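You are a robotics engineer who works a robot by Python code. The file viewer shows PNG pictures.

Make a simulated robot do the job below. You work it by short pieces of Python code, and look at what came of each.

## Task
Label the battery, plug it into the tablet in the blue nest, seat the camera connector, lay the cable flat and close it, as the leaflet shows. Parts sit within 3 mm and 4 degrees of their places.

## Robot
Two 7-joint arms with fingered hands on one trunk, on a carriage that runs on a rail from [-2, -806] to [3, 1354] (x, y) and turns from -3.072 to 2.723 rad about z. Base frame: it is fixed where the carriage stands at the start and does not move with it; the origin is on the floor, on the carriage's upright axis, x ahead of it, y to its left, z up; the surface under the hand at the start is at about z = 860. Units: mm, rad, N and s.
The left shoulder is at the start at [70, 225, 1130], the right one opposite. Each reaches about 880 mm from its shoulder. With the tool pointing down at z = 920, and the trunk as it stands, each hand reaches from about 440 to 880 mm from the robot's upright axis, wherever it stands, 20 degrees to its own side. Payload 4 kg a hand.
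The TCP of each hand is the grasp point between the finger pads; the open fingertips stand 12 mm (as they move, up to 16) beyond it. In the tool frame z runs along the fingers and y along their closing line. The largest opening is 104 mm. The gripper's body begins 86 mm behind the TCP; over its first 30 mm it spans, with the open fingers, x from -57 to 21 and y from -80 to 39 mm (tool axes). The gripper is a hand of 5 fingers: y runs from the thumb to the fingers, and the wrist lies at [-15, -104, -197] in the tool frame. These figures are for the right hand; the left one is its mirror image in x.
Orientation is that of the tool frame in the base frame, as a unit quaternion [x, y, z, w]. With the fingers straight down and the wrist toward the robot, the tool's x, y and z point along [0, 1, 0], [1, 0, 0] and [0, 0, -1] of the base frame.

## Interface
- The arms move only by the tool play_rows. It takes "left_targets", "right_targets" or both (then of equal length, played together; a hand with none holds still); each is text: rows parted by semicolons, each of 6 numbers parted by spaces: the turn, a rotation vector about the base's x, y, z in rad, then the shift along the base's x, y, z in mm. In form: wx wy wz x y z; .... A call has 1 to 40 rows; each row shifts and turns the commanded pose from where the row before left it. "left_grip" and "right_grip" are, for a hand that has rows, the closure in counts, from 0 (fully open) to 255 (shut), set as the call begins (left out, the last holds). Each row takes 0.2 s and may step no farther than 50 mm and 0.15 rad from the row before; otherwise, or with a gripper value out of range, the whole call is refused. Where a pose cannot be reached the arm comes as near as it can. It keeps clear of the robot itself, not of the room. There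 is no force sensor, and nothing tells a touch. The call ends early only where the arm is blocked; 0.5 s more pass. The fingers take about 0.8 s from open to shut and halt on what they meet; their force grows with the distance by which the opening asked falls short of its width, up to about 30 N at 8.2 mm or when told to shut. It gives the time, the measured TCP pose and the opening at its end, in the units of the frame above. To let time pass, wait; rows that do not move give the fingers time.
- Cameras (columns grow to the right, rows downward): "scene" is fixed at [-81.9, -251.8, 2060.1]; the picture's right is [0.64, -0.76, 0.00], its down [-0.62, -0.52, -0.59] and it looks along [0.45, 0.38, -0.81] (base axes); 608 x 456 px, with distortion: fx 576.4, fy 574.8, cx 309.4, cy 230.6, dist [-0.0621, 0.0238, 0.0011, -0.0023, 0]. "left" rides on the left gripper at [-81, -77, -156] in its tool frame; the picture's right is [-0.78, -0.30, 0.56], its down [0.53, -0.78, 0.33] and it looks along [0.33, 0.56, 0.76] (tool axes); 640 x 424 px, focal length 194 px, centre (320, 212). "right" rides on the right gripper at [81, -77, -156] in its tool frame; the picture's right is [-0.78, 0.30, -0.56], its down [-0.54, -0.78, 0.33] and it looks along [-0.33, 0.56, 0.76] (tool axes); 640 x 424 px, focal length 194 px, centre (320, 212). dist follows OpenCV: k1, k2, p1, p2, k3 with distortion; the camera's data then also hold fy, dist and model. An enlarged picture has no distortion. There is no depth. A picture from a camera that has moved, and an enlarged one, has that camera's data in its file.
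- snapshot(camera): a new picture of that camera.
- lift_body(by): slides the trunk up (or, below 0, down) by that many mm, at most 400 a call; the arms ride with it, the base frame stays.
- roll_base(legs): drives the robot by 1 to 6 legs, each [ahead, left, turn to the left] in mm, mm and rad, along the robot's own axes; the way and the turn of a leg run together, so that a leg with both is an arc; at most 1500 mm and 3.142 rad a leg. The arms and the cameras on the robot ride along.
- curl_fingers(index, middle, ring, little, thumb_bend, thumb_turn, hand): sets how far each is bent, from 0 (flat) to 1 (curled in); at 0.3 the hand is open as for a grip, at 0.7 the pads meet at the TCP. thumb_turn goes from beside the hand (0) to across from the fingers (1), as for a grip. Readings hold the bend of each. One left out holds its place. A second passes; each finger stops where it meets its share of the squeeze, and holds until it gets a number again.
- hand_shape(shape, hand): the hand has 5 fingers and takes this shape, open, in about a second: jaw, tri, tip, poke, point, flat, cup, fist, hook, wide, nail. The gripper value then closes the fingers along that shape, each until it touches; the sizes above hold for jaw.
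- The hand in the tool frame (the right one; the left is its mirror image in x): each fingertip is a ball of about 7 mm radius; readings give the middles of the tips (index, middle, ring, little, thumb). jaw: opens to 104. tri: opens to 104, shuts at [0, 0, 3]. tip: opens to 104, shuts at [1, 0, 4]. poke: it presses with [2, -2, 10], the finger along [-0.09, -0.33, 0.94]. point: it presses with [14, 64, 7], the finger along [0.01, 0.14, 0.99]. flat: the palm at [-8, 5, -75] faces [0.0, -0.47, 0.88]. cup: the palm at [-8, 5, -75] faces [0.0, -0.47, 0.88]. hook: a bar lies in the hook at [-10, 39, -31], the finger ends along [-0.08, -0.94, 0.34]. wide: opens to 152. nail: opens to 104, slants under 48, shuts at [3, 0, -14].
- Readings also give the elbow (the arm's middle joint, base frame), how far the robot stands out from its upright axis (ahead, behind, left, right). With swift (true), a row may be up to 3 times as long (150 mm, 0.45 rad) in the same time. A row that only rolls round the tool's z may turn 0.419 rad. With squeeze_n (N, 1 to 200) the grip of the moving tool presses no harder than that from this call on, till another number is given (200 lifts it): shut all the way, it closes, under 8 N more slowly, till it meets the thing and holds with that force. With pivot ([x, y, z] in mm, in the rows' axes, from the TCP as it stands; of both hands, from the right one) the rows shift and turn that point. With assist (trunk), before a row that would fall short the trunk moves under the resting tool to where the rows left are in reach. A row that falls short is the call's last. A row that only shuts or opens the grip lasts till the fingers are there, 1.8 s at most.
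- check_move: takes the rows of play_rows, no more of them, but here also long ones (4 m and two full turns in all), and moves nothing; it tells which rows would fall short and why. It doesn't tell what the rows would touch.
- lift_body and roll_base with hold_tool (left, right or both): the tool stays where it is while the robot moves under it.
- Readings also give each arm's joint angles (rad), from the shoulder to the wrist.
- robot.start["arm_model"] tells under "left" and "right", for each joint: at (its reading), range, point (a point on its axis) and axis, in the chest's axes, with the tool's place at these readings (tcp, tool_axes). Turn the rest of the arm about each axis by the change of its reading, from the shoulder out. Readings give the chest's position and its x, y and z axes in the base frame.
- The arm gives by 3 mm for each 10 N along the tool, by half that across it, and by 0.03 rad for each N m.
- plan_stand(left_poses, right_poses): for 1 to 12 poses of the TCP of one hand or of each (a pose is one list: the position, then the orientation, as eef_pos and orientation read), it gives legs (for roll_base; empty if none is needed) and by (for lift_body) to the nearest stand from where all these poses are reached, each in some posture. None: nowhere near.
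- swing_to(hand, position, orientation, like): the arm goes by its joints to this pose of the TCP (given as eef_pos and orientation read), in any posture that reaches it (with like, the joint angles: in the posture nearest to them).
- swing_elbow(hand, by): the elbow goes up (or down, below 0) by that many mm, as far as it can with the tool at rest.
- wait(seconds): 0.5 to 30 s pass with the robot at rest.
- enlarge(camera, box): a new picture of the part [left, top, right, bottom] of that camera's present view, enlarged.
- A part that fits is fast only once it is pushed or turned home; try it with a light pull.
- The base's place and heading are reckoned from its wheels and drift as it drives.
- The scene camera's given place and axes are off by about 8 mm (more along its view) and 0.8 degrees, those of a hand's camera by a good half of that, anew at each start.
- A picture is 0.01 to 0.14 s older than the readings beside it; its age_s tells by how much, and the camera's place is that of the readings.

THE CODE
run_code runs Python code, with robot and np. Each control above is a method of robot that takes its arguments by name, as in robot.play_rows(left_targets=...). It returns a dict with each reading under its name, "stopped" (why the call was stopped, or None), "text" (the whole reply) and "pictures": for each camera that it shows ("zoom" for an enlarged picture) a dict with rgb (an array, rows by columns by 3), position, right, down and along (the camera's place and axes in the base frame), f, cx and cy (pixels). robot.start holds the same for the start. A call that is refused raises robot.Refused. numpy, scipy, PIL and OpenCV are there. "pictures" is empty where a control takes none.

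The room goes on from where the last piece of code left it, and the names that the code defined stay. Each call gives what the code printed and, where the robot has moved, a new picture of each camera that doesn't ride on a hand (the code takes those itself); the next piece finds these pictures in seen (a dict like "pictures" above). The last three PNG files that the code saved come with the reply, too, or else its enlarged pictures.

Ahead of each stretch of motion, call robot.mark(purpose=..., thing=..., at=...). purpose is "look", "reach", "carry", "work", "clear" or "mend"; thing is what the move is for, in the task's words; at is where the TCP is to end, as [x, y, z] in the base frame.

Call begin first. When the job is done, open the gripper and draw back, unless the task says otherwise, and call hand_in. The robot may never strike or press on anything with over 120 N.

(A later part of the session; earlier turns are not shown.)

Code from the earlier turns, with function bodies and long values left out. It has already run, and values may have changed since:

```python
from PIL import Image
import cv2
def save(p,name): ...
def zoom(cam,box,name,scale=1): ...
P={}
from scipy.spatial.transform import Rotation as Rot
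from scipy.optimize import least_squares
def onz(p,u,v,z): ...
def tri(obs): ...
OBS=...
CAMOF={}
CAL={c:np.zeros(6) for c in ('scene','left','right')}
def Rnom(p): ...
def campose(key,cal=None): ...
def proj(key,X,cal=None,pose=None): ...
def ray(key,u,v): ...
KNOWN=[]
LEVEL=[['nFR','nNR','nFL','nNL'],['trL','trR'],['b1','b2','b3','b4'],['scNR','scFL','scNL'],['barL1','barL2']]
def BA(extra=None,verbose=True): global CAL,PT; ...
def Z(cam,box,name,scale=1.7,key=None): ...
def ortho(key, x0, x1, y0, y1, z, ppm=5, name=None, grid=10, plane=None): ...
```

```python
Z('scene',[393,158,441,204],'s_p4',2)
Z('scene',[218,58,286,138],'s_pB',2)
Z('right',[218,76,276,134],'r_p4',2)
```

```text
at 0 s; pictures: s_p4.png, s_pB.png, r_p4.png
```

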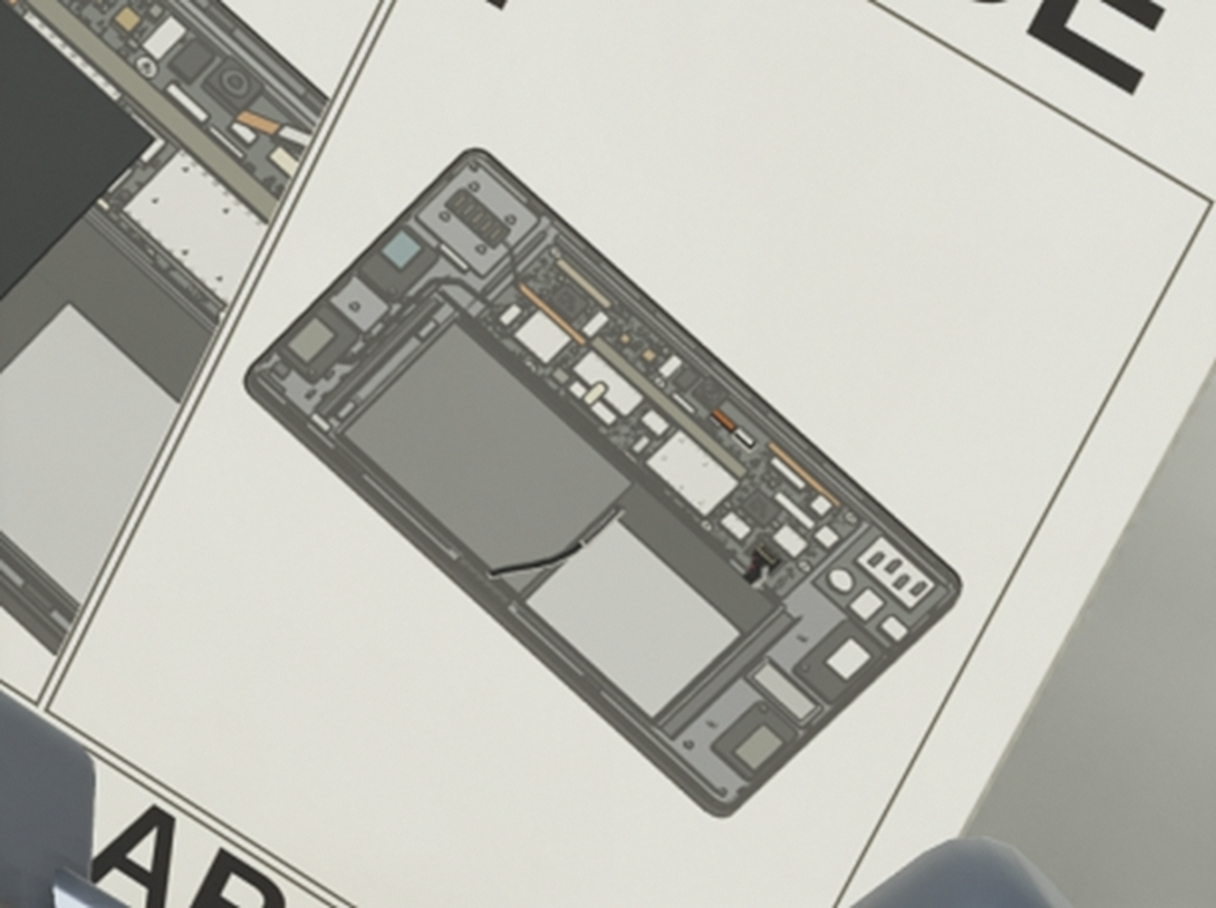

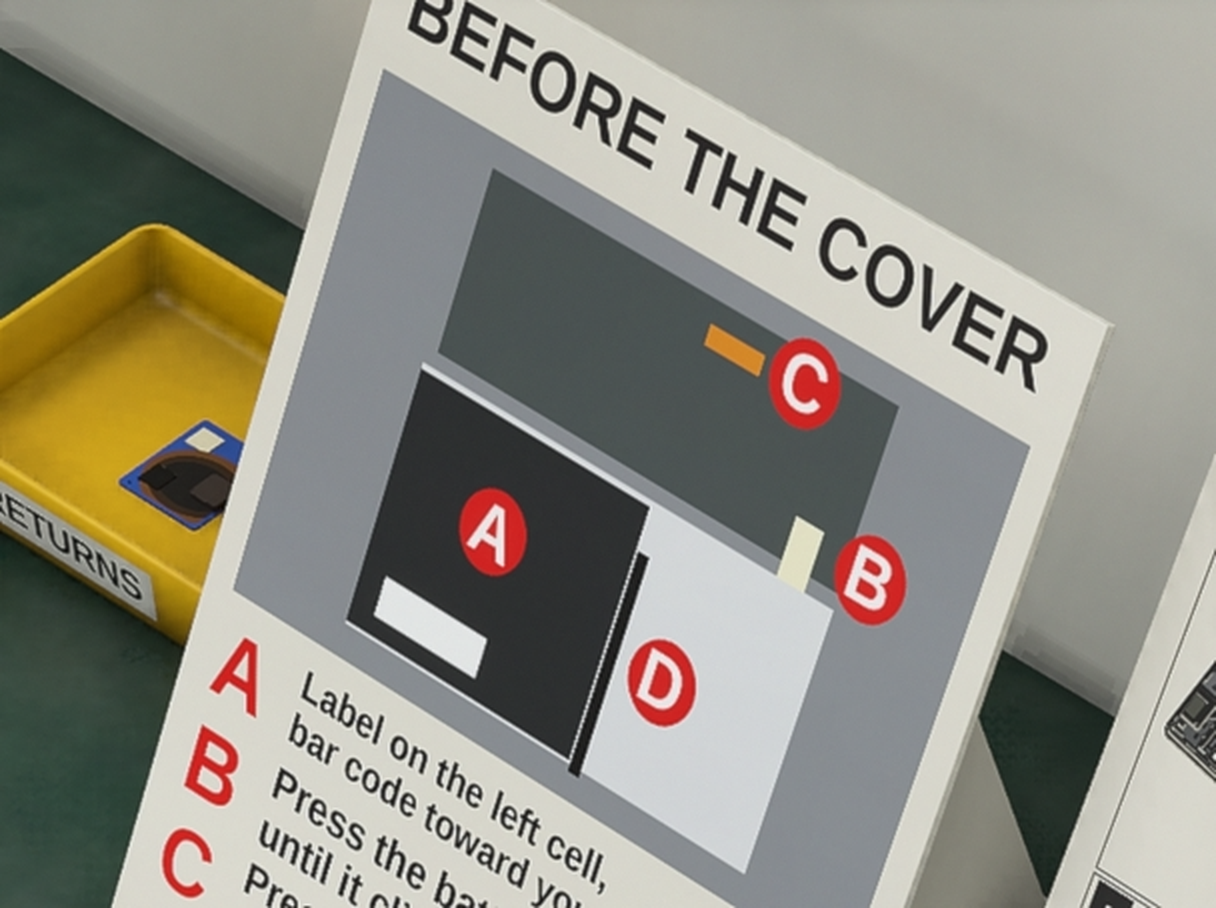

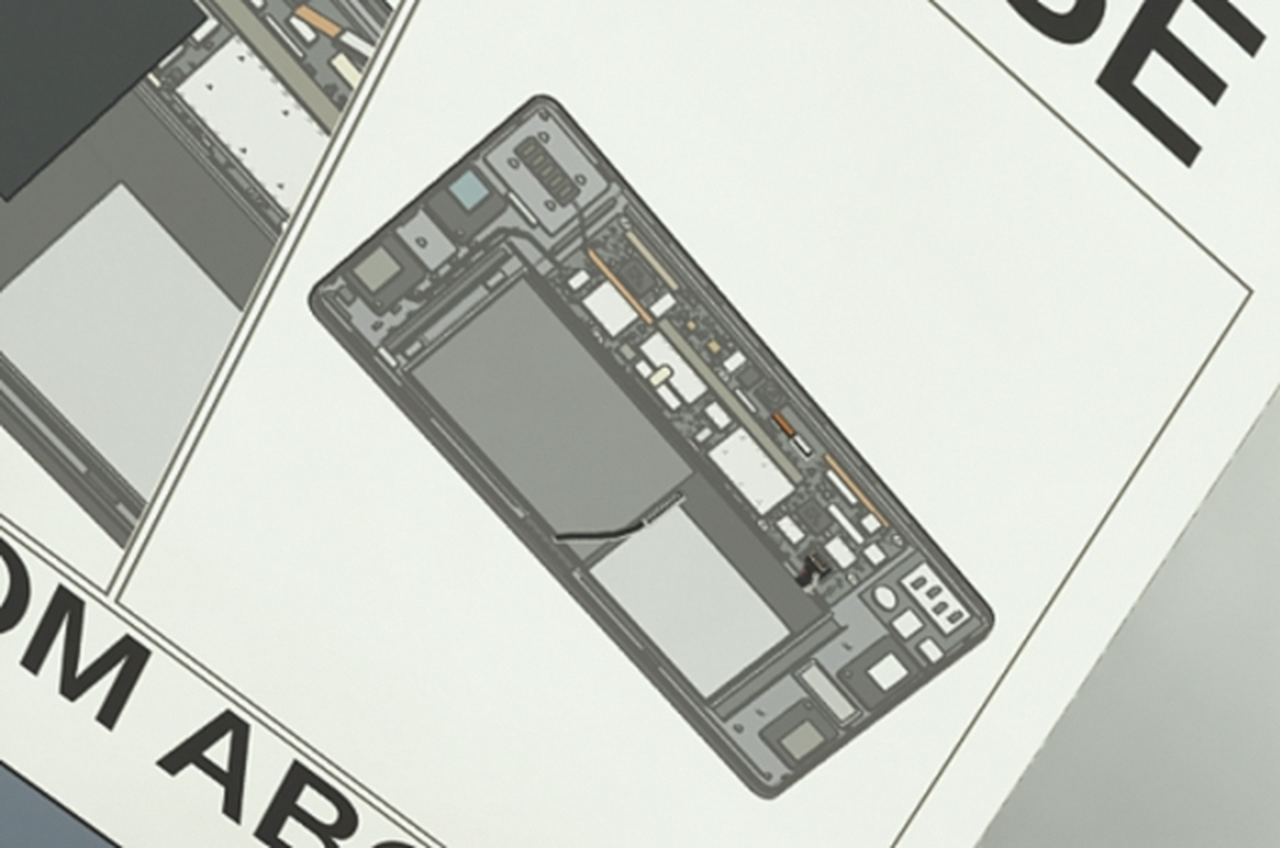

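```python
H=cv2.getPerspectiveTransform(np.float32([[423,362],[833,610],[745,874],[345,624]]),np.float32([[40,78],[40,-78],[-40,-78],[-40,78]]))
f=lambda H,p: cv2.perspectiveTransform(np.float32([p]),H)[0]
print('label',f(H,[[421,370],[649,507],[570,758],[347,620]]))
print('tablet',f(H,[[383,68],[1030,447],[233,589]]))
print('cable',f(H,[[639,551],[649,558],[579,777],[568,771]]))
print('plug',f(H,[[796,516],[824,532]]),'cam',f(H,[[712,323],[765,355],[758,377],[704,344]]))
# panel 4 against the real tablet
src=np.float32([[402,249],[310,343],[757,748],[848,658],[841,579],[473,166],[688,744],[722,791]])
dst=np.float32([[460,374],[398,374],[397.5,151.5],[459,152],[485,175],[513.5,373.7],[376.2,167.8],[369.1,146.7]])
H4,_=cv2.findHomography(src,dst);print(f(H4,src)-dst)
print('label4',f(H4,[[458,323],[633,483],[505,592],[345,431]]),'cell',f(H4,[[622,518],[741,632],[651,716],[527,601]]),'cable',f(H4,[[491,573],[550,561],[582,545],[622,511]]))
def Rz(a): return Rot.from_euler('z',a,degrees=True)
def Ry(a): return Rot.from_euler('y',a,degrees=True)
def Rx(a): return Rot.from_euler('x',a,degrees=True)
DOWN=Rot.from_matrix(np.array([[0,1,0],[1,0,0],[0,0,-1]]).T)
def pose(p,R): return [float(v) for v in list(p)+list(R.as_quat())]
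PALMUP=Rot.from_matrix(np.array([[0,-1,0],[0,0,-1],[1,0,0]]).T)
for nm,ps in dict(bat=[pose([497,-39,880],Rz(147.7)*DOWN),pose([413,275,895],DOWN)],
   batpick=[pose([497,-39,880],Rz(147.7)*DOWN)],batplace=[pose([413,275,895],DOWN)],
   lab=[pose([598,-27,917],Rz(-9)*PALMUP),pose([385,295,897],Ry(20)*PALMUP)],
   labpick=[pose([598,-27,917],Rz(-9)*PALMUP)],labplace=[pose([385,295,897],Ry(20)*PALMUP)]).items():
    r=robot.plan_stand(right_poses=ps);print(nm,r['text'])
r=robot.plan_stand(left_poses=[pose([497,-39,880],Rz(-32.3)*DOWN),pose([413,275,895],Rz(180)*DOWN)]);print(r['text'])
```

```text
label [[ 37.66  77.87]
 [ 37.92  -9.84]
 [-38.29 -10.05]
 [-38.62  77.73]]
tablet [[ 107.84  119.81]
 [ 108.09 -120.94]
 [ -49.27  119.67]]
cable [[ 25.36 -11.1 ]
 [ 25.13 -15.  ]
 [-41.75 -14.93]
 [-41.97 -10.74]]
plug [[ 57.7  -56.94]
 [ 57.9  -67.23]] cam [[ 92.78 -11.28]
 [ 92.62 -31.04]
 [ 86.24 -31.07]
 [ 86.48 -10.87]]
[[ 1.4  -1.09]
 [-0.66  0.26]
 [-0.22 -1.31]
 [ 0.25  0.16]
 [-0.25  0.01]
 [-0.66  0.76]
 [-0.48  0.83]
 [ 0.62  0.39]]
label4 [[453.08 339.35]
 [452.42 252.52]
 [370.56 257.04]
 [376.5  342.17]] cell [[436.36 246.18]
 [434.07 185.69]
 [373.67 185.7 ]
 [374.63 248.85]] cable [[372.91 265.79]
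 [397.11 253.48]
 [413.53 249.4 ]
 [438.87 248.02]]
bat legs: [[0.2, 72.5, 0.0]]
by: 0.0
batpick legs: [[0.2, 72.5, 0.0]]
by: 0.0
batplace legs: [[0.2, 72.5, 0.0]]
by: 0.0
lab legs: [[0.4, 147.5, 0.0]]
by: 0.0
labpick legs: []
by: 0.0
labplace legs: [[0.4, 147.5, 0.0]]
by: 0.0
legs: []
by: 0.0
at 0 s; pictures: scene
```

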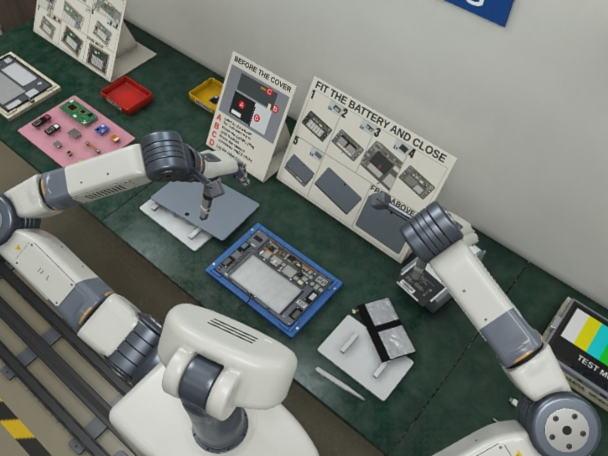

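```python
AM=robot.start['arm_model']
def fk(h,q,full=False):
    m=AM[h];R=np.eye(3);t=np.zeros(3);pts=[];axs=[]
    for i in range(7):
        a=np.array(m['axis'][i]);a=a/np.linalg.norm(a);p=np.array(m['point'][i])
        pts.append(R@p+t);axs.append(R@a)
        Ri=Rot.from_rotvec(a*(q[i]-m['at'][i])).as_matrix()
        t=R@(p-Ri@p)+t;R=R@Ri
    pos=R@np.array(m['tcp'])+t;Rt=R@np.array(m['tool_axes']).T
    return (pos,Rt,np.array(pts),np.array(axs)) if full else (pos,Rt)
def ik(h,pos,R,q0,stand=(0,0,0,1130),center=0.02,iters=60):
    # stand: x,y,heading,chest z
    Rc=Rot.from_euler('z',stand[2]).as_matrix();c=np.array([stand[0],stand[1],stand[3]])
    pt=Rc.T@(np.array(pos,float)-c);Rt=Rc.T@R.as_matrix();q=np.array(q0,float);rg=np.array(AM[h]['range']);mid=rg.mean(1);hw=(rg[:,1]-rg[:,0])/2
    for it in range(iters):
        p,Rm,pts,axs=fk(h,q,True)
        e=np.r_[(pt-p)/300,Rot.from_matrix(Rt@Rm.T).as_rotvec()]
        J=np.vstack([np.cross(axs,p-pts).T/300,axs.T])
        Jp=J.T@np.linalg.inv(J@J.T+1e-3*np.eye(6))
        g=-((q-mid)/hw)**5/hw*center*10 if it<iters-8 else np.zeros(7)
        dq=Jp@e+(np.eye(7)-Jp@J)@g
        n=np.abs(dq).max()
        if n>.3:dq*=.3/n
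        q=np.clip(q+dq,rg[:,0],rg[:,1])
    p,Rm,pts,axs=fk(h,q,True)
    err=np.linalg.norm(pt-p)+300*np.linalg.norm(Rot.from_matrix(Rt@Rm.T).as_rotvec())
    marg=np.minimum(q-rg[:,0],rg[:,1]-q)
    return q,err,marg.min(),(Rc@pts[3]+c),(Rc@pts[5]+c)
from scipy.spatial.transform import Slerp
def chain(h,q,wps,stand,n=6,show=True):
    worst=(0,9)
    for (p0,R0),(p1,R1) in zip(wps[:-1],wps[1:]):
        S=Slerp([0,1],Rot.concatenate([R0,R1]))
        for t in np.linspace(0,1,n+1)[1:]:
            q,e,m,el,wr=ik(h,np.array(p0)*(1-t)+np.array(p1)*t,S(t),q,stand,iters=25)
            worst=(max(worst[0],e),min(worst[1],m))
        if show: print('  ',np.array(p1),'q',q,'err %.1f marg %.2f'%(e,m),'elbow',el.round(),'wr',wr.round())
    return q,worst
q0=robot.start['right_joint angles']
for sy,cz in ((150,1130),(150,1230),(220,1200)):
    print(sy,cz)
    st=(0,sy,0,cz)
    chain('right',q0,[([524,-70+sy,1186+cz-1130],DOWN),([510,-20,1050],Rz(75)*DOWN),([497,-39,950],Rz(147.7)*DOWN),([497,-39,880],Rz(147.7)*DOWN),([460,120,980],Rz(75)*DOWN),([413,275,895],DOWN)],st)
```

```text
150 1130
   [ 510  -20 1050] q [ 1.21  0.74 -0.67  1.77 -1.48  1.65 -3.  ] err 171.5 marg 0.00 elbow [ 317. -296. 1052.] wr [ 501. -123. 1250.]
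   [497 -39 950] q [ 1.39  0.1  -0.82  0.41 -1.44  2.01 -3.  ] err 810.8 marg 0.00 elbow [ 407.  -96. 1082.] wr [ 723.  -47. 1100.]
   [497 -39 880] q [ 1.12  0.33 -0.85  1.08 -1.5   2.01 -3.  ] err 670.6 marg 0.00 elbow [ 370. -172. 1001.] wr [ 652.  -33. 1064.]
   [460 120 980] q [ 1.33  0.66 -1.13  2.   -1.62  1.27 -3.  ] err 54.7 marg 0.00 elbow [ 344. -269. 1071.] wr [ 448.   16. 1178.]
   [413 275 895] q [ 1.78 -0.08 -1.83  1.91 -2.06  1.52 -1.08] err 0.0 marg 0.32 elbow [ 402.  -30. 1193.] wr [ 309.  260. 1092.]
150 1230
   [ 510  -20 1050] q [ 1.12  0.88 -0.9   1.82 -1.48  1.36 -3.  ] err 208.4 marg 0.00 elbow [ 282. -326. 1141.] wr [ 503. -122. 1250.]
   [497 -39 950] q [ 1.08  0.35 -0.88  1.11 -1.56  2.01 -3.  ] err 670.3 marg 0.00 elbow [ 363. -177. 1089.] wr [ 643.  -29. 1139.]
   [497 -39 880] q [ 1.06  0.35 -1.05  1.   -1.56  1.85 -3.  ] err 713.3 marg 0.00 elbow [ 358. -175. 1079.] wr [ 644.  -28. 1067.]
   [460 120 980] q [ 1.42  0.72 -1.56  1.99 -1.68  0.89 -3.  ] err 61.9 marg 0.00 elbow [ 336. -284. 1191.] wr [ 448.   16. 1178.]
   [413 275 895] q [ 1.47 -0.08 -1.92  1.83 -2.35  1.55 -1.09] err 0.0 marg 0.32 elbow [ 405.  -29. 1191.] wr [ 309.  260. 1092.]
220 1200
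   [ 510  -20 1050] q [ 1.    0.9  -0.61  1.75 -1.46  1.58 -3.  ] err 249.5 marg 0.00 elbow [ 265. -264. 1095.] wr [ 506. -122. 1251.]
   [497 -39 950] q [ 1.29  0.22 -0.94  0.41 -1.54  2.01 -3.  ] err 858.1 marg 0.00 elbow [ 396.  -65. 1120.] wr [ 715.  -45. 1096.]
   [497 -39 880] q [ 1.07  0.46 -0.98  1.03 -1.56  1.95 -3.  ] err 736.5 marg 0.00 elbow [ 349. -142. 1061.] wr [ 648.  -28. 1064.]
   [460 120 980] q [ 1.14  0.86 -1.11  2.04 -1.63  1.17 -3.  ] err 126.1 marg 0.00 elbow [ 287. -251. 1109.] wr [ 449.   17. 1179.]
   [413 275 895] q [ 1.52  0.14 -1.88  2.07 -2.36  1.59 -1.11] err 0.0 marg 0.41 elbow [ 409.  -33. 1177.] wr [ 309.  260. 1092.]
at 0 s; pictures: none, as the robot has not moved
```

```python
import time
def rodr(a,t):
    K=np.array([[0,-a[2],a[1]],[a[2],0,-a[0]],[-a[1],a[0],0]]);return np.eye(3)+np.sin(t)*K+(1-np.cos(t))*K@K
AX={h:np.array(AM[h]['axis'])/np.linalg.norm(AM[h]['axis'],axis=1)[:,None] for h in AM};PP={h:np.array(AM[h]['point']) for h in AM}
def fk(h,q,full=False):
    m=AM[h];R=np.eye(3);t=np.zeros(3);pts=[];axs=[]
    for i in range(7):
        a=AX[h][i];p=PP[h][i]
        pts.append(R@p+t);axs.append(R@a)
        Ri=rodr(a,q[i]-m['at'][i])
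        t=R@(p-Ri@p)+t;R=R@Ri
    pos=R@np.array(m['tcp'])+t;Rt=R@np.array(m['tool_axes']).T
    return (pos,Rt,np.array(pts),np.array(axs)) if full else (pos,Rt)
t=time.time()
ql=robot.start['left_joint angles']
for sy,cz in ((0,1130),(0,1230),(-100,1200)):
    print('left',sy,cz)
    st=(0,sy,0,cz)
    chain('left',ql,[([399,345+sy,1137+cz-1130],DOWN),([497,-39,950],Rz(-32.3)*DOWN),([497,-39,880],Rz(-32.3)*DOWN),([460,120,980],Rz(-105)*DOWN),([413,275,895],Rz(-179.9)*DOWN)],st)
print(time.time()-t)
rng=np.random.default_rng(0)
def postures(h,p,R,st,n=25):
    rg=np.array(AM[h]['range']);out=[]
    for i in range(n):
        q,e,m,el,wr=ik(h,p,R,rg[:,0]+rng.random(7)*(rg[:,1]-rg[:,0]),st,iters=50)
        if e<1 and not any(np.abs(q-o[0]).max()<.6 for o in out): out.append((q,m,el))
    return sorted(out,key=lambda o:-o[1])
for o in postures('right',[497,-39,880],Rz(147.7)*DOWN,(0,150,0,1200)): print(o)
print(time.time()-t)
```

```text
left 0 1130
   [497 -39 950] q [-1.15  2.57  1.23  2.    1.17 -0.95  1.24] err 142.6 marg 0.00 elbow [ 343.  394. 1244.] wr [ 435.   95. 1176.]
   [497 -39 880] q [-1.15  2.57  1.07  2.02  0.95 -0.85  1.43] err 197.9 marg 0.00 elbow [ 343.  395. 1241.] wr [ 439.  111. 1128.]
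   [460 120 980] q [-1.04  2.37  1.01  1.83  2.51 -0.99 -1.18] err 0.0 marg 0.11 elbow [ 295.  451. 1250.] wr [ 502.  217. 1177.]
   [413 275 895] q [-1.07  2.39  0.74  1.76  2.32 -1.56 -2.48] err 0.0 marg 0.09 elbow [ 304.  446. 1242.] wr [ 517.  260. 1092.]
left 0 1230
   [497 -39 950] q [-1.15  2.57  1.01  2.01  0.85 -0.82  1.52] err 228.5 marg 0.00 elbow [ 343.  396. 1340.] wr [ 442.  120. 1210.]
   [497 -39 880] q [-1.15  2.57  0.88  2.    0.61 -0.78  1.74] err 312.8 marg 0.00 elbow [ 343.  397. 1338.] wr [ 447.  141. 1175.]
   [460 120 980] q [-1.08  2.49  0.72  1.83 -0.47  0.73  1.68] err 0.0 marg 0.07 elbow [ 323.  420. 1349.] wr [ 502.  217. 1177.]
   [413 275 895] q [-1.15  2.57  0.51  1.69 -0.75  1.26  0.52] err 23.0 marg 0.00 elbow [ 342.  402. 1332.] wr [ 521.  262. 1106.]
left -100 1200
   [497 -39 950] q [-1.15  2.57  0.9   2.1   0.94 -0.7   1.31] err 2.0 marg 0.00 elbow [ 343.  297. 1309.] wr [ 417.   30. 1147.]
   [497 -39 880] q [-1.15  2.57  0.76  2.05  0.64 -0.63  1.59] err 102.9 marg 0.00 elbow [ 343.  299. 1306.] wr [ 430.   58. 1112.]
   [460 120 980] q [-0.89  2.32  0.54  1.8  -0.41  0.92  1.49] err 0.0 marg 0.24 elbow [ 267.  366. 1337.] wr [ 502.  217. 1177.]
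   [413 275 895] q [-1.07  2.37  0.43  1.64 -0.86  1.42  0.36] err 0.0 marg 0.08 elbow [ 297.  357. 1304.] wr [ 518.  260. 1092.]
1.7078313827514648
(array([ 1.71,  0.57, -2.21,  1.36, -0.68,  1.34,  1.01]), np.float64(0.35596789613651625), array([ 363.52, -245.1 , 1230.39]))
(array([ 1.22,  0.66, -1.37,  1.36, -1.22,  1.7 ,  1.27]), np.float64(0.3065723134358833), array([ 334.25, -268.71, 1106.92]))
(array([ 1.08,  0.62, -1.13,  1.36,  1.78, -1.82, -1.84]), np.float64(0.18527188848242937), array([ 326.09, -259.28, 1071.65]))
(array([ 1.88, -0.38,  2.57,  1.36,  0.95,  1.49, -0.02]), np.float64(0.0), array([ 379.34,   42.19, 1281.17]))
2.6908395290374756
at 0 s; pictures: none, as the robot has not moved
```

```python
def rows_between(p0,R0,p1,R1,step=45,astep=0.14,n=None):
    d=np.array(p1,float)-np.array(p0,float);w=(R1*R0.inv()).as_rotvec()
    n=n or max(1,int(np.ceil(max(np.linalg.norm(d)/step,np.linalg.norm(w)/astep))))
    return [np.r_[w/n,d/n]]*n
def txt(rows): return '; '.join(' '.join('%.5f'%v for v in r) for r in rows)
def chk(h,wps,p0,R0):
    rows=[]
    for p,R in wps: rows+=rows_between(p0,R0,p,R,n=2);p0,R0=p,R
    r=robot.check_move(**{h+'_targets':txt(rows)});print(r['text']);return r
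S=robot.start
r=chk('left',[([497,-39,950],Rz(-32.3)*DOWN),([497,-39,880],Rz(-32.3)*DOWN),([460,120,980],Rz(-105)*DOWN),([413,275,895],Rz(-179.9)*DOWN)],S['left_eef_pos'],Rot.from_quat(S['left_orientation']))
print(r.keys())
for st in ((0,0,0,1130),(0,-100,0,1130),(0,0,-.3,1130),(0,100,-.5,1130)):
  print(st)
  for o in postures('left',[497,-39,880],Rz(-32.3)*DOWN,st): print(o)
  print('place')
  for o in postures('left',[413,275,895],Rz(180)*DOWN,st): print(o)
```

```text
left hand would fall short: row 2, 3, 4, 5 (row 2: joint 1, 2 at its end (1 is at the shoulder); short by 73.0 mm and 0.087 rad; another posture of the arm reaches the last pose; with assist the robot looks for a place from which the rows are in reach)
left fingertips at the last pose, as now bent (base frame): [[355.0, 280.0, 892.0], [355.0, 263.0, 891.0], [354.0, 246.0, 895.0], [357.0, 231.0, 914.0], [472.0, 274.0, 893.0]]
dict_keys(['stopped', 'text', 'left hand would fall short', 'left fingertips at the last pose, as now bent (base frame)', 'pictures'])
(0, 0, 0, 1130)
(array([ 1.89,  0.31, -2.09,  1.96,  0.98, -0.83,  1.41]), np.float64(0.47807575730511287), array([ 385.23,  312.31, 1224.99]))
(array([ 1.12,  0.38, -1.24,  1.96, -2.41,  1.43, -2.28]), np.float64(0.453888590704866), array([362.81, 334.65, 994.9 ]))
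(array([ 2.23,  0.02, -2.47,  1.96, -2.25,  0.44, -1.27]), np.float64(0.09303097602280008), array([ 348.67,  220.23, 1325.8 ]))
place
(array([ 1.92,  0.84, -2.17,  1.77, -0.93,  1.67,  0.76]), np.float64(0.3357629495163179), array([ 298.63,  467.01, 1201.95]))
(array([-1.01,  2.45,  0.64,  1.77, -0.77,  1.5 ,  0.61]), np.float64(0.11816599735341438), array([ 306.15,  433.3 , 1259.84]))
(array([ 1.57,  0.92, -1.68,  1.77,  2.04, -1.89, -2.24]), np.float64(0.11777610789497484), array([ 290.92,  484.23, 1126.73]))
(array([-1.07,  2.4 ,  0.74,  1.76,  2.32, -1.56, -2.48]), np.float64(0.08566279318306713), array([ 303.66,  445.96, 1242.21]))
(0, -100, 0, 1130)
(array([ 1.47,  0.74, -1.63,  2.1 ,  0.93, -1.08,  0.96]), np.float64(0.41294176776833424), array([ 334.15,  338.28, 1102.64]))
(array([ 0.87,  0.59, -0.93,  2.1 ,  0.76, -1.47,  0.6 ]), np.float64(0.4129303350739759), array([300.66, 300.46, 951.04]))
(array([ 1.57,  0.73, -1.74,  2.1 , -2.2 ,  1.02, -2.13]), np.float64(0.41289719049404416), array([ 337.11,  336.3 , 1125.52]))
(array([ 0.45,  0.02, -0.33,  2.1 ,  0.3 , -1.86, -0.04]), np.float64(0.14726190074260326), array([233.94, 124.32, 831.44]))
place
(array([-0.9 ,  2.33,  0.43,  1.69, -0.83,  1.56,  0.38]), np.float64(0.23079572857118125), array([ 269.68,  364.74, 1266.63]))
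(array([ 1.77,  1.08, -1.95,  1.69, -1.14,  1.9 ,  0.61]), np.float64(0.10746031744328577), array([ 245.11,  415.8 , 1158.05]))
(array([ 1.62,  1.1 , -1.74,  1.69,  1.95, -1.97, -2.5 ]), np.float64(0.03482140579081605), array([ 242.2 ,  418.84, 1134.61]))
(0, 0, -0.3, 1130)
(array([ 0.8 ,  0.66, -0.88,  2.21, -2.51,  1.61, -2.29]), np.float64(0.30081997958561724), array([390.78, 321.12, 946.53]))
(array([ 1.93,  0.71, -2.17,  2.21,  0.86, -0.97,  1.53]), np.float64(0.3007286410176606), array([ 439.07,  318.29, 1214.73]))
(array([ 1.52,  0.82, -1.7 ,  2.21, -2.32,  1.22, -1.86]), np.float64(0.30072629102106996), array([ 437.4 ,  347.14, 1115.65]))
(array([ 1.01,  0.76, -1.12,  2.21,  0.72, -1.49,  1.  ]), np.float64(0.3007116616037693), array([ 412.3 ,  340.84, 1000.68]))
(array([ 0.37, -0.01, -0.25,  2.21,  0.08, -1.92,  0.06]), np.float64(0.08509636386351271), array([264.49, 144.64, 819.58]))
(array([-1.09,  2.51,  0.83,  2.21,  0.85, -0.88,  1.64]), np.float64(0.058389717605761504), array([ 434.59,  299.59, 1249.1 ]))
(array([-1.09,  2.51,  0.83,  2.21, -2.29,  0.88, -1.51]), np.float64(0.058039992258137385), array([ 434.58,  299.5 , 1249.21]))
place
(array([-0.53,  2.16,  0.07,  2.  , -0.8 ,  1.41,  0.61]), np.float64(0.40877726485094934), array([ 324.7 ,  430.81, 1283.14]))
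(array([ 1.31,  1.42, -1.41,  2.  ,  2.01, -1.91, -2.19]), np.float64(0.09913513243280181), array([ 297.66,  492.27, 1115.27]))
(array([ 1.23,  1.42, -1.31,  2.  , -1.14,  1.92,  0.95]), np.float64(0.08686266449788027), array([ 297.25,  492.25, 1110.98]))
(array([ 1.97, -0.35,  2.14,  2.  ,  0.76,  1.37, -0.96]), np.float64(0.052172363790388476), array([ 393.47,    8.61, 1247.86]))
(0, 100, -0.5, 1130)
(array([ 1.38,  0.78, -1.54,  2.17, -2.37,  1.42, -1.76]), np.float64(0.346179445063274), array([ 498.04,  339.59, 1082.88]))
(array([ 0.38, -0.08, -0.25,  2.17, -0.11, -1.92,  0.13]), np.float64(0.09195093915193109), array([279.2 , 167.26, 822.43]))
(array([-1.12,  2.54,  0.87,  2.17,  0.89, -1.  ,  1.77]), np.float64(0.021020294152605423), array([ 488.48,  292.96, 1245.29]))
(array([ 0.33, -0.39, -0.07,  2.17,  2.77,  1.83,  2.93]), np.float64(0.009615360336745538), array([211.13,  91.6 , 839.18]))
place
(array([-0.59,  1.72,  0.39,  2.15,  2.15, -1.62, -2.05]), np.float64(0.36555878929932595), array([ 371.59,  535.29, 1167.9 ]))
(array([-0.39,  2.01,  0.01,  2.15, -0.83,  1.38,  0.9 ]), np.float64(0.3651353128793602), array([ 380.7 ,  499.72, 1255.36]))
(array([ 1.44,  1.51, -1.56,  2.15, -1.06,  1.74,  1.16]), np.float64(0.2647574623630373), array([ 367.01,  541.21, 1124.9 ]))
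(array([ 0.74,  1.49, -0.83,  2.15, -1.08,  1.79,  1.19]), np.float64(0.2155816662763148), array([ 365.13,  541.68, 1107.57]))
(array([ 0.34,  1.42, -0.39,  2.15,  2.03, -1.87, -1.91]), np.float64(0.14065954716748075), array([ 362.3 ,  540.36, 1081.7 ]))
(array([ 2.28, -0.15,  2.44,  2.15,  0.58,  1.15, -0.6 ]), np.float64(0.12851511456543152), array([ 385.11,  101.15, 1337.26]))
at 0 s; pictures: scene
```

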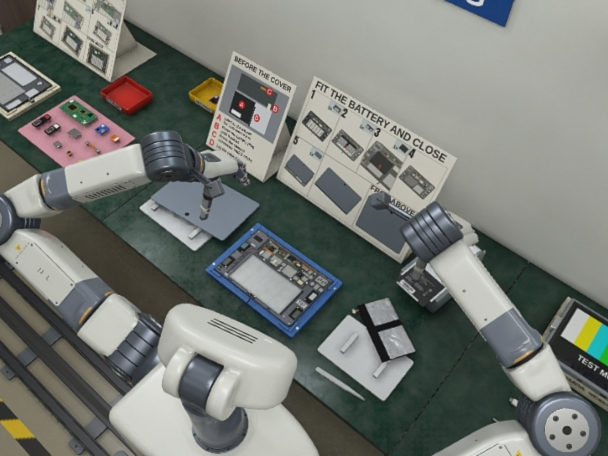

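```python
qr=S['right_joint angles']
def yawpath(p0,a0,p1,a1,n):
    return [(np.array(p0)*(1-t)+np.array(p1)*t,Rz(a0*(1-t)+a1*t)*DOWN) for t in np.linspace(0,1,n+1)[1:]]
for sy in (0,100,200,300):
  for cz in (1130,1230,1330,1420):
    st=(0,sy,0,cz);s0=([524,-70+sy,1186+cz-1130],DOWN)
    w=[s0,([497,-39,950],Rz(-32.3)*DOWN),([497,-39,880],Rz(-32.3)*DOWN),([497,-39,930],Rz(-32.3)*DOWN)]+yawpath([497,-39,930],-32.3,[413,275,940],-180,3)+[([413,275,895],Rz(180)*DOWN)]
    q,wo=chain('right',qr,w,st,n=3,show=False)
    w=[s0]+yawpath(s0[0],0,[497,-39,950],147.7,3)+[([497,-39,880],Rz(147.7)*DOWN)]+yawpath([497,-39,930],147.7,[413,275,940],0,3)+[([413,275,895],DOWN)]
    q1,wo1=chain('right',qr,w,st,n=3,show=False)
    print(sy,cz,'R2',np.array(wo),q,'R1',np.array(wo1),q1)
```

```text
0 1130 R2 [295.82   0.  ] [ 1.5  -0.4  -1.62  0.26 -1.02  1.86  1.06] R1 [585.87   0.  ] [ 1.62 -0.4  -1.72  1.35 -2.11  1.58 -1.28]
0 1230 R2 [365.87   0.  ] [ 1.27 -0.4  -1.62  0.03 -1.27  1.84  0.8 ] R1 [663.9   0. ] [ 1.29 -0.4  -1.78  1.26 -2.42  1.57 -1.32]
0 1330 R2 [378.76   0.  ] [ 1.08 -0.4  -1.53  0.35 -1.48  1.65  1.  ] R1 [805.47   0.  ] [ 1.01 -0.4  -1.83  1.07 -2.67  1.45 -1.37]
0 1420 R2 [377.49   0.  ] [ 0.93 -0.31 -1.52  0.33 -1.63  1.56  0.96] R1 [835.52   0.  ] [ 0.8  -0.4  -1.87  0.77 -2.84  1.25 -1.4 ]
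100 1130 R2 [0.   0.08] [ 1.58 -0.32 -1.74  0.9  -0.85  1.68  1.2 ] R1 [687.83   0.  ] [ 1.81 -0.23 -1.85  1.75 -2.    1.47 -1.09]
100 1230 R2 [0.   0.05] [ 1.35 -0.35 -1.73  0.78 -1.08  1.65  1.12] R1 [687.47   0.  ] [ 1.5  -0.23 -1.93  1.67 -2.28  1.51 -1.09]
100 1330 R2 [70.08  0.  ] [ 1.11 -0.4  -1.66  0.44 -1.35  1.65  0.91] R1 [858.51   0.  ] [ 1.22 -0.23 -2.    1.49 -2.53  1.45 -1.14]
100 1420 R2 [236.74   0.  ] [ 0.94 -0.4  -1.56  0.03 -1.58  1.57  0.67] R1 [872.27   0.  ] [ 1.   -0.25 -2.05  1.25 -2.7   1.32 -1.17]
200 1130 R2 [0.   0.24] [ 1.67 -0.   -1.82  1.31 -0.8   1.57  1.21] R1 [884.85   0.  ] [ 1.88  0.03 -1.92  2.06 -2.05  1.43 -1.02]
200 1230 R2 [0.   0.27] [ 1.44 -0.02 -1.82  1.22 -1.01  1.53  1.17] R1 [762.61   0.  ] [ 1.59  0.02 -2.03  1.98 -2.33  1.47 -0.99]
200 1330 R2 [0.   0.16] [ 1.2  -0.08 -1.78  1.01 -1.21  1.52  1.05] R1 [906.02   0.  ] [ 1.31  0.02 -2.09  1.8  -2.59  1.44 -1.03]
200 1420 R2 [0.   0.04] [ 0.99 -0.2  -1.72  0.65 -1.41  1.53  0.85] R1 [921.84   0.  ] [ 1.1   0.   -2.14  1.57 -2.75  1.33 -1.05]
300 1130 R2 [0.   0.17] [ 1.72  0.27 -1.88  1.56 -0.81  1.54  1.15] R1 [965.47   0.  ] [ 1.83  0.37 -1.94  2.31 -2.18  1.46 -1.1 ]
300 1230 R2 [0.  0.2] [ 1.49  0.25 -1.87  1.48 -1.01  1.49  1.12] R1 [899.86   0.  ] [ 1.53  0.36 -2.03  2.21 -2.5   1.49 -1.09]
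300 1330 R2 [0.  0.1] [ 1.25  0.2  -1.84  1.3  -1.21  1.47  1.03] R1 [971.49   0.  ] [ 1.25  0.35 -2.07  2.02 -2.76  1.44 -1.12]
300 1420 R2 [12.5  0. ] [ 1.05  0.12 -1.78  1.03 -1.37  1.47  0.89] R1 [987.71   0.  ] [ 1.16  0.26 -2.23  1.78 -2.86  1.28 -0.99]
at 0 s; pictures: none, as the robot has not moved
```

```python
CMD={h:[np.array(S[h+'_eef_pos'],float),Rot.from_quat(S[h+'_orientation'])] for h in('left','right')}
LAST=dict(S)
def upd(r,show=('right',)):
    LAST.update({k:v for k,v in r.items() if k!='pictures'})
    if r.get('stopped'): print('STOPPED',r['stopped'])
    for k in r:
        if 'short' in k or 'block' in k: print(k,r[k])
    for h in show:
        Rm=Rot.from_quat(r[h+'_orientation'])
        print(h,'t',r['time_s'],'pos',np.array(r[h+'_eef_pos']),'err',np.array(r[h+'_eef_pos'])-CMD[h][0],'rerr deg',np.degrees((Rm*CMD[h][1].inv()).as_rotvec()),'gap',r[h+'_finger_gap'],'\n  q',np.array(r[h+'_joint angles']),'bend',r[h+'_bend'],'\n  tips',r[h+'_fingertips'])
    return r
def path_rows(h,wps,step=40,astep=0.12,n=None,ease=True):
    # smooth path through waypoints (pos,R), eased at both ends
    ps=[CMD[h][0]]+[np.array(w[0],float) for w in wps];Rs=[CMD[h][1]]+[w[1] for w in wps]
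    L=np.array([max(np.linalg.norm(ps[i+1]-ps[i])/step,np.linalg.norm((Rs[i+1]*Rs[i].inv()).as_rotvec())/astep,1e-6) for i in range(len(wps))])
    s=np.r_[0,np.cumsum(L)];tot=s[-1]
    n=n or (int(np.ceil(tot))+(1 if ease and tot>1 else 0))
    w=np.ones(n)
    if ease and n>2: w[0]=w[-1]=.5
    t=np.r_[0,np.cumsum(w)]/w.sum()*tot;t[-1]=tot
    from scipy.interpolate import PchipInterpolator
    pp=PchipInterpolator(s,np.array(ps))(t) if len(ps)>2 else np.array([np.interp(t,s,np.array(ps)[:,k]) for k in range(3)]).T
    RR=Slerp(s,Rot.concatenate(Rs))(np.clip(t,0,tot))
    return [np.r_[(RR[i+1]*RR[i].inv()).as_rotvec(),pp[i+1]-pp[i]] for i in range(n)]
def go(h,wps,grip=None,step=40,astep=0.12,n=None,check=False,hold=0,**kw):
    rows=path_rows(h,wps,step,astep,n)+[np.zeros(6)]*hold
    if check:
        r=robot.check_move(**{h+'_targets':txt(rows)});print(len(rows),'rows:',r['text']);return r
    a={h+'_targets':txt(rows)}
    if grip is not None: a[h+'_grip']=int(grip)
    r=robot.play_rows(**a,**kw)
    CMD[h]=[np.array(wps[-1][0],float),wps[-1][1]]
    return upd(r,(h,))
def tips(h,r=None):
    r=r or LAST;return Rot.from_quat(r[h+'_orientation']).apply(r[h+'_fingertips'])+r[h+'_eef_pos']
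def batframe():
    A,B,C,D=[PT['bat'+k] for k in 'ABCD'];c=(A+B+C+D)/4
    ex=(A+B-C-D);ex/=np.linalg.norm(ex);ey=(B+C-A-D);ey-=ex*(ey@ex);ey/=np.linalg.norm(ey)
    return c,Rot.from_matrix(np.array([ex,ey,np.cross(ex,ey)]).T)
c,Rb=batframe();print(c,Rb.as_matrix())
g=c+Rb.apply([-20,0,0])
pre=g+Rb.apply([0,0,-95]);print(g,pre)
robot.mark(purpose='reach',thing='battery',at=[float(v) for v in g])
go('right',[(pre,Rb)],check=True)
upd(robot.hand_shape(shape='tri',hand='right'))
go('right',[(pre,Rb)])
p=robot.snapshot(camera='right')['pictures']['right'];Image.fromarray(p['rgb']).resize((1280,848),Image.LANCZOS).save('a.png');P['right1']=p;CAMOF['right1']='right'
```

```text
[504.94 -26.33 867.31] [[ 0.53  0.85 -0.05]
 [ 0.84 -0.53 -0.09]
 [-0.1   0.01 -1.  ]]
[494.32 -43.16 869.28] [498.78 -34.9  963.81]
7 rows: every row is in reach
right fingertips at the last pose, as now bent (base frame): [[551.0, -62.0, 962.0], [543.0, -76.0, 962.0], [534.0, -90.0, 968.0], [525.0, -100.0, 988.0], [449.0, -4.0, 962.0]]
right t 0.9 pos [ 524.2  -70.  1186. ] err [0. 0. 0.] rerr deg [0. 0. 0.] gap 102.1 
  q [ 1.98  0.5  -1.28  1.75 -1.75  1.77 -1.94] bend [0.31, 0.3, 0.92, 0.92, 0.3, 0.97] 
  tips [[9.2, 58.1, 3.5], [-8.6, 59.3, 4.2], [-24.7, -8.0, -50.0], [-36.4, -8.9, -56.6], [-0.1, -59.4, 1.2]]
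right t 2.9 pos [500.5 -38.2 964. ] err [ 1.72 -3.3   0.19] rerr deg [-0.14 -0.02  0.2 ] gap 102.1 
  q [ 1.91  0.24 -1.83  1.87 -1.81  1.74 -1.04] bend [0.31, 0.3, 0.95, 0.96, 0.3, 0.97] 
  tips [[9.2, 58.1, 3.5], [-8.6, 59.3, 4.2], [-24.8, -6.8, -56.4], [-37.2, -8.2, -62.0], [-0.5, -60.3, 2.4]]
at 3 s; pictures: scene, a.png
```

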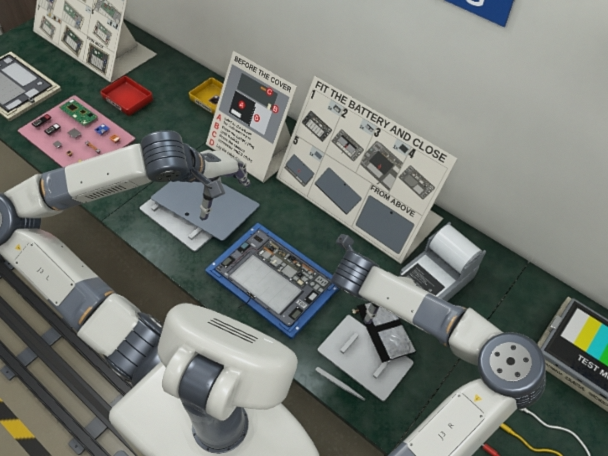

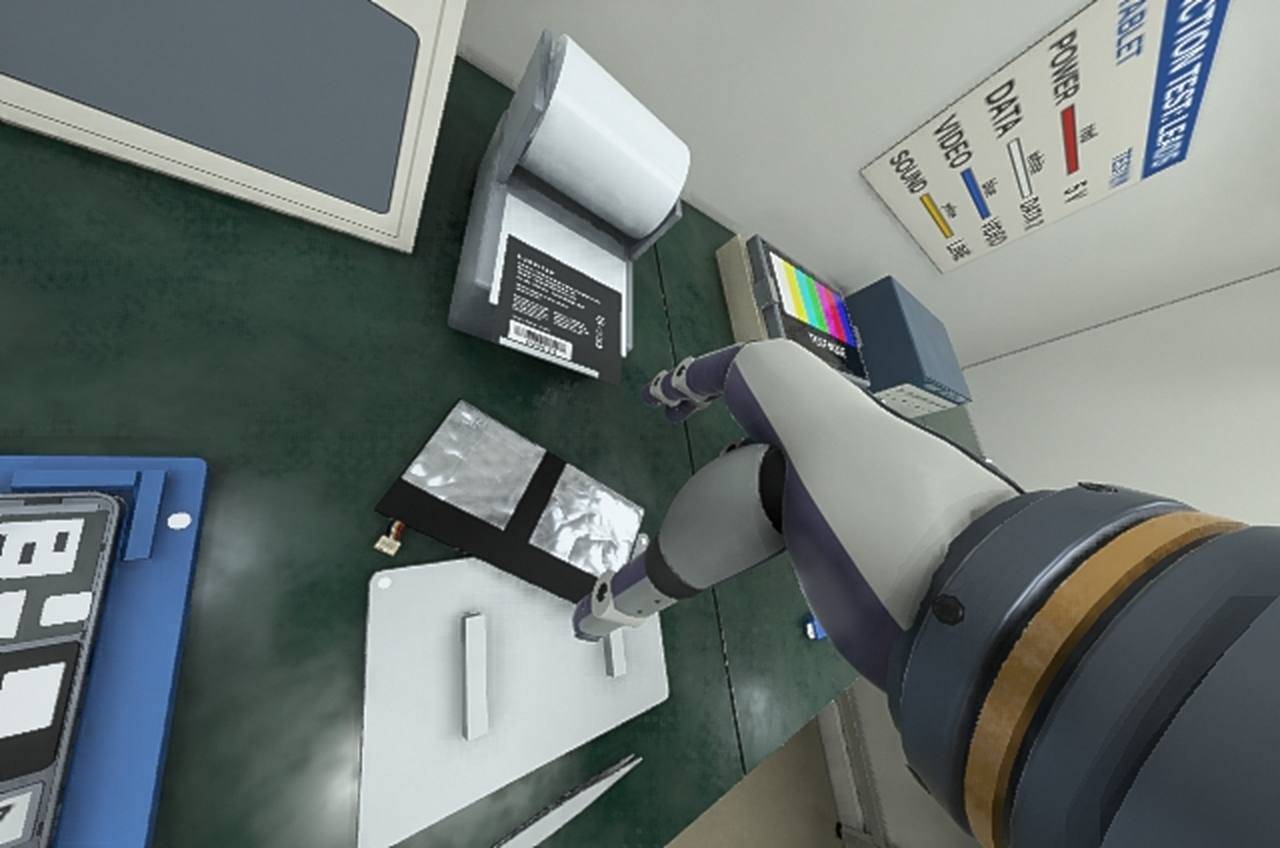

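```python
Z('right',[170,185,340,380],'r1_bat',2)
Z('right',[210,0,360,200],'r1_lab',2)
Z('scene',[340,270,430,370],'s1_bat',2)
print(P['r1_bat']['position'],LAST['right_eef_pos'],LAST['chest position'],LAST['robot x, y, heading'])
```

```text
[ 484.2   86.4 1109.7] [500.5, -38.2, 964.0] [0.3, 0.3, 1131.1] [4.4, -0.5, -0.004]
at 3 s; pictures: r1_bat.png, r1_lab.png, s1_bat.png
```

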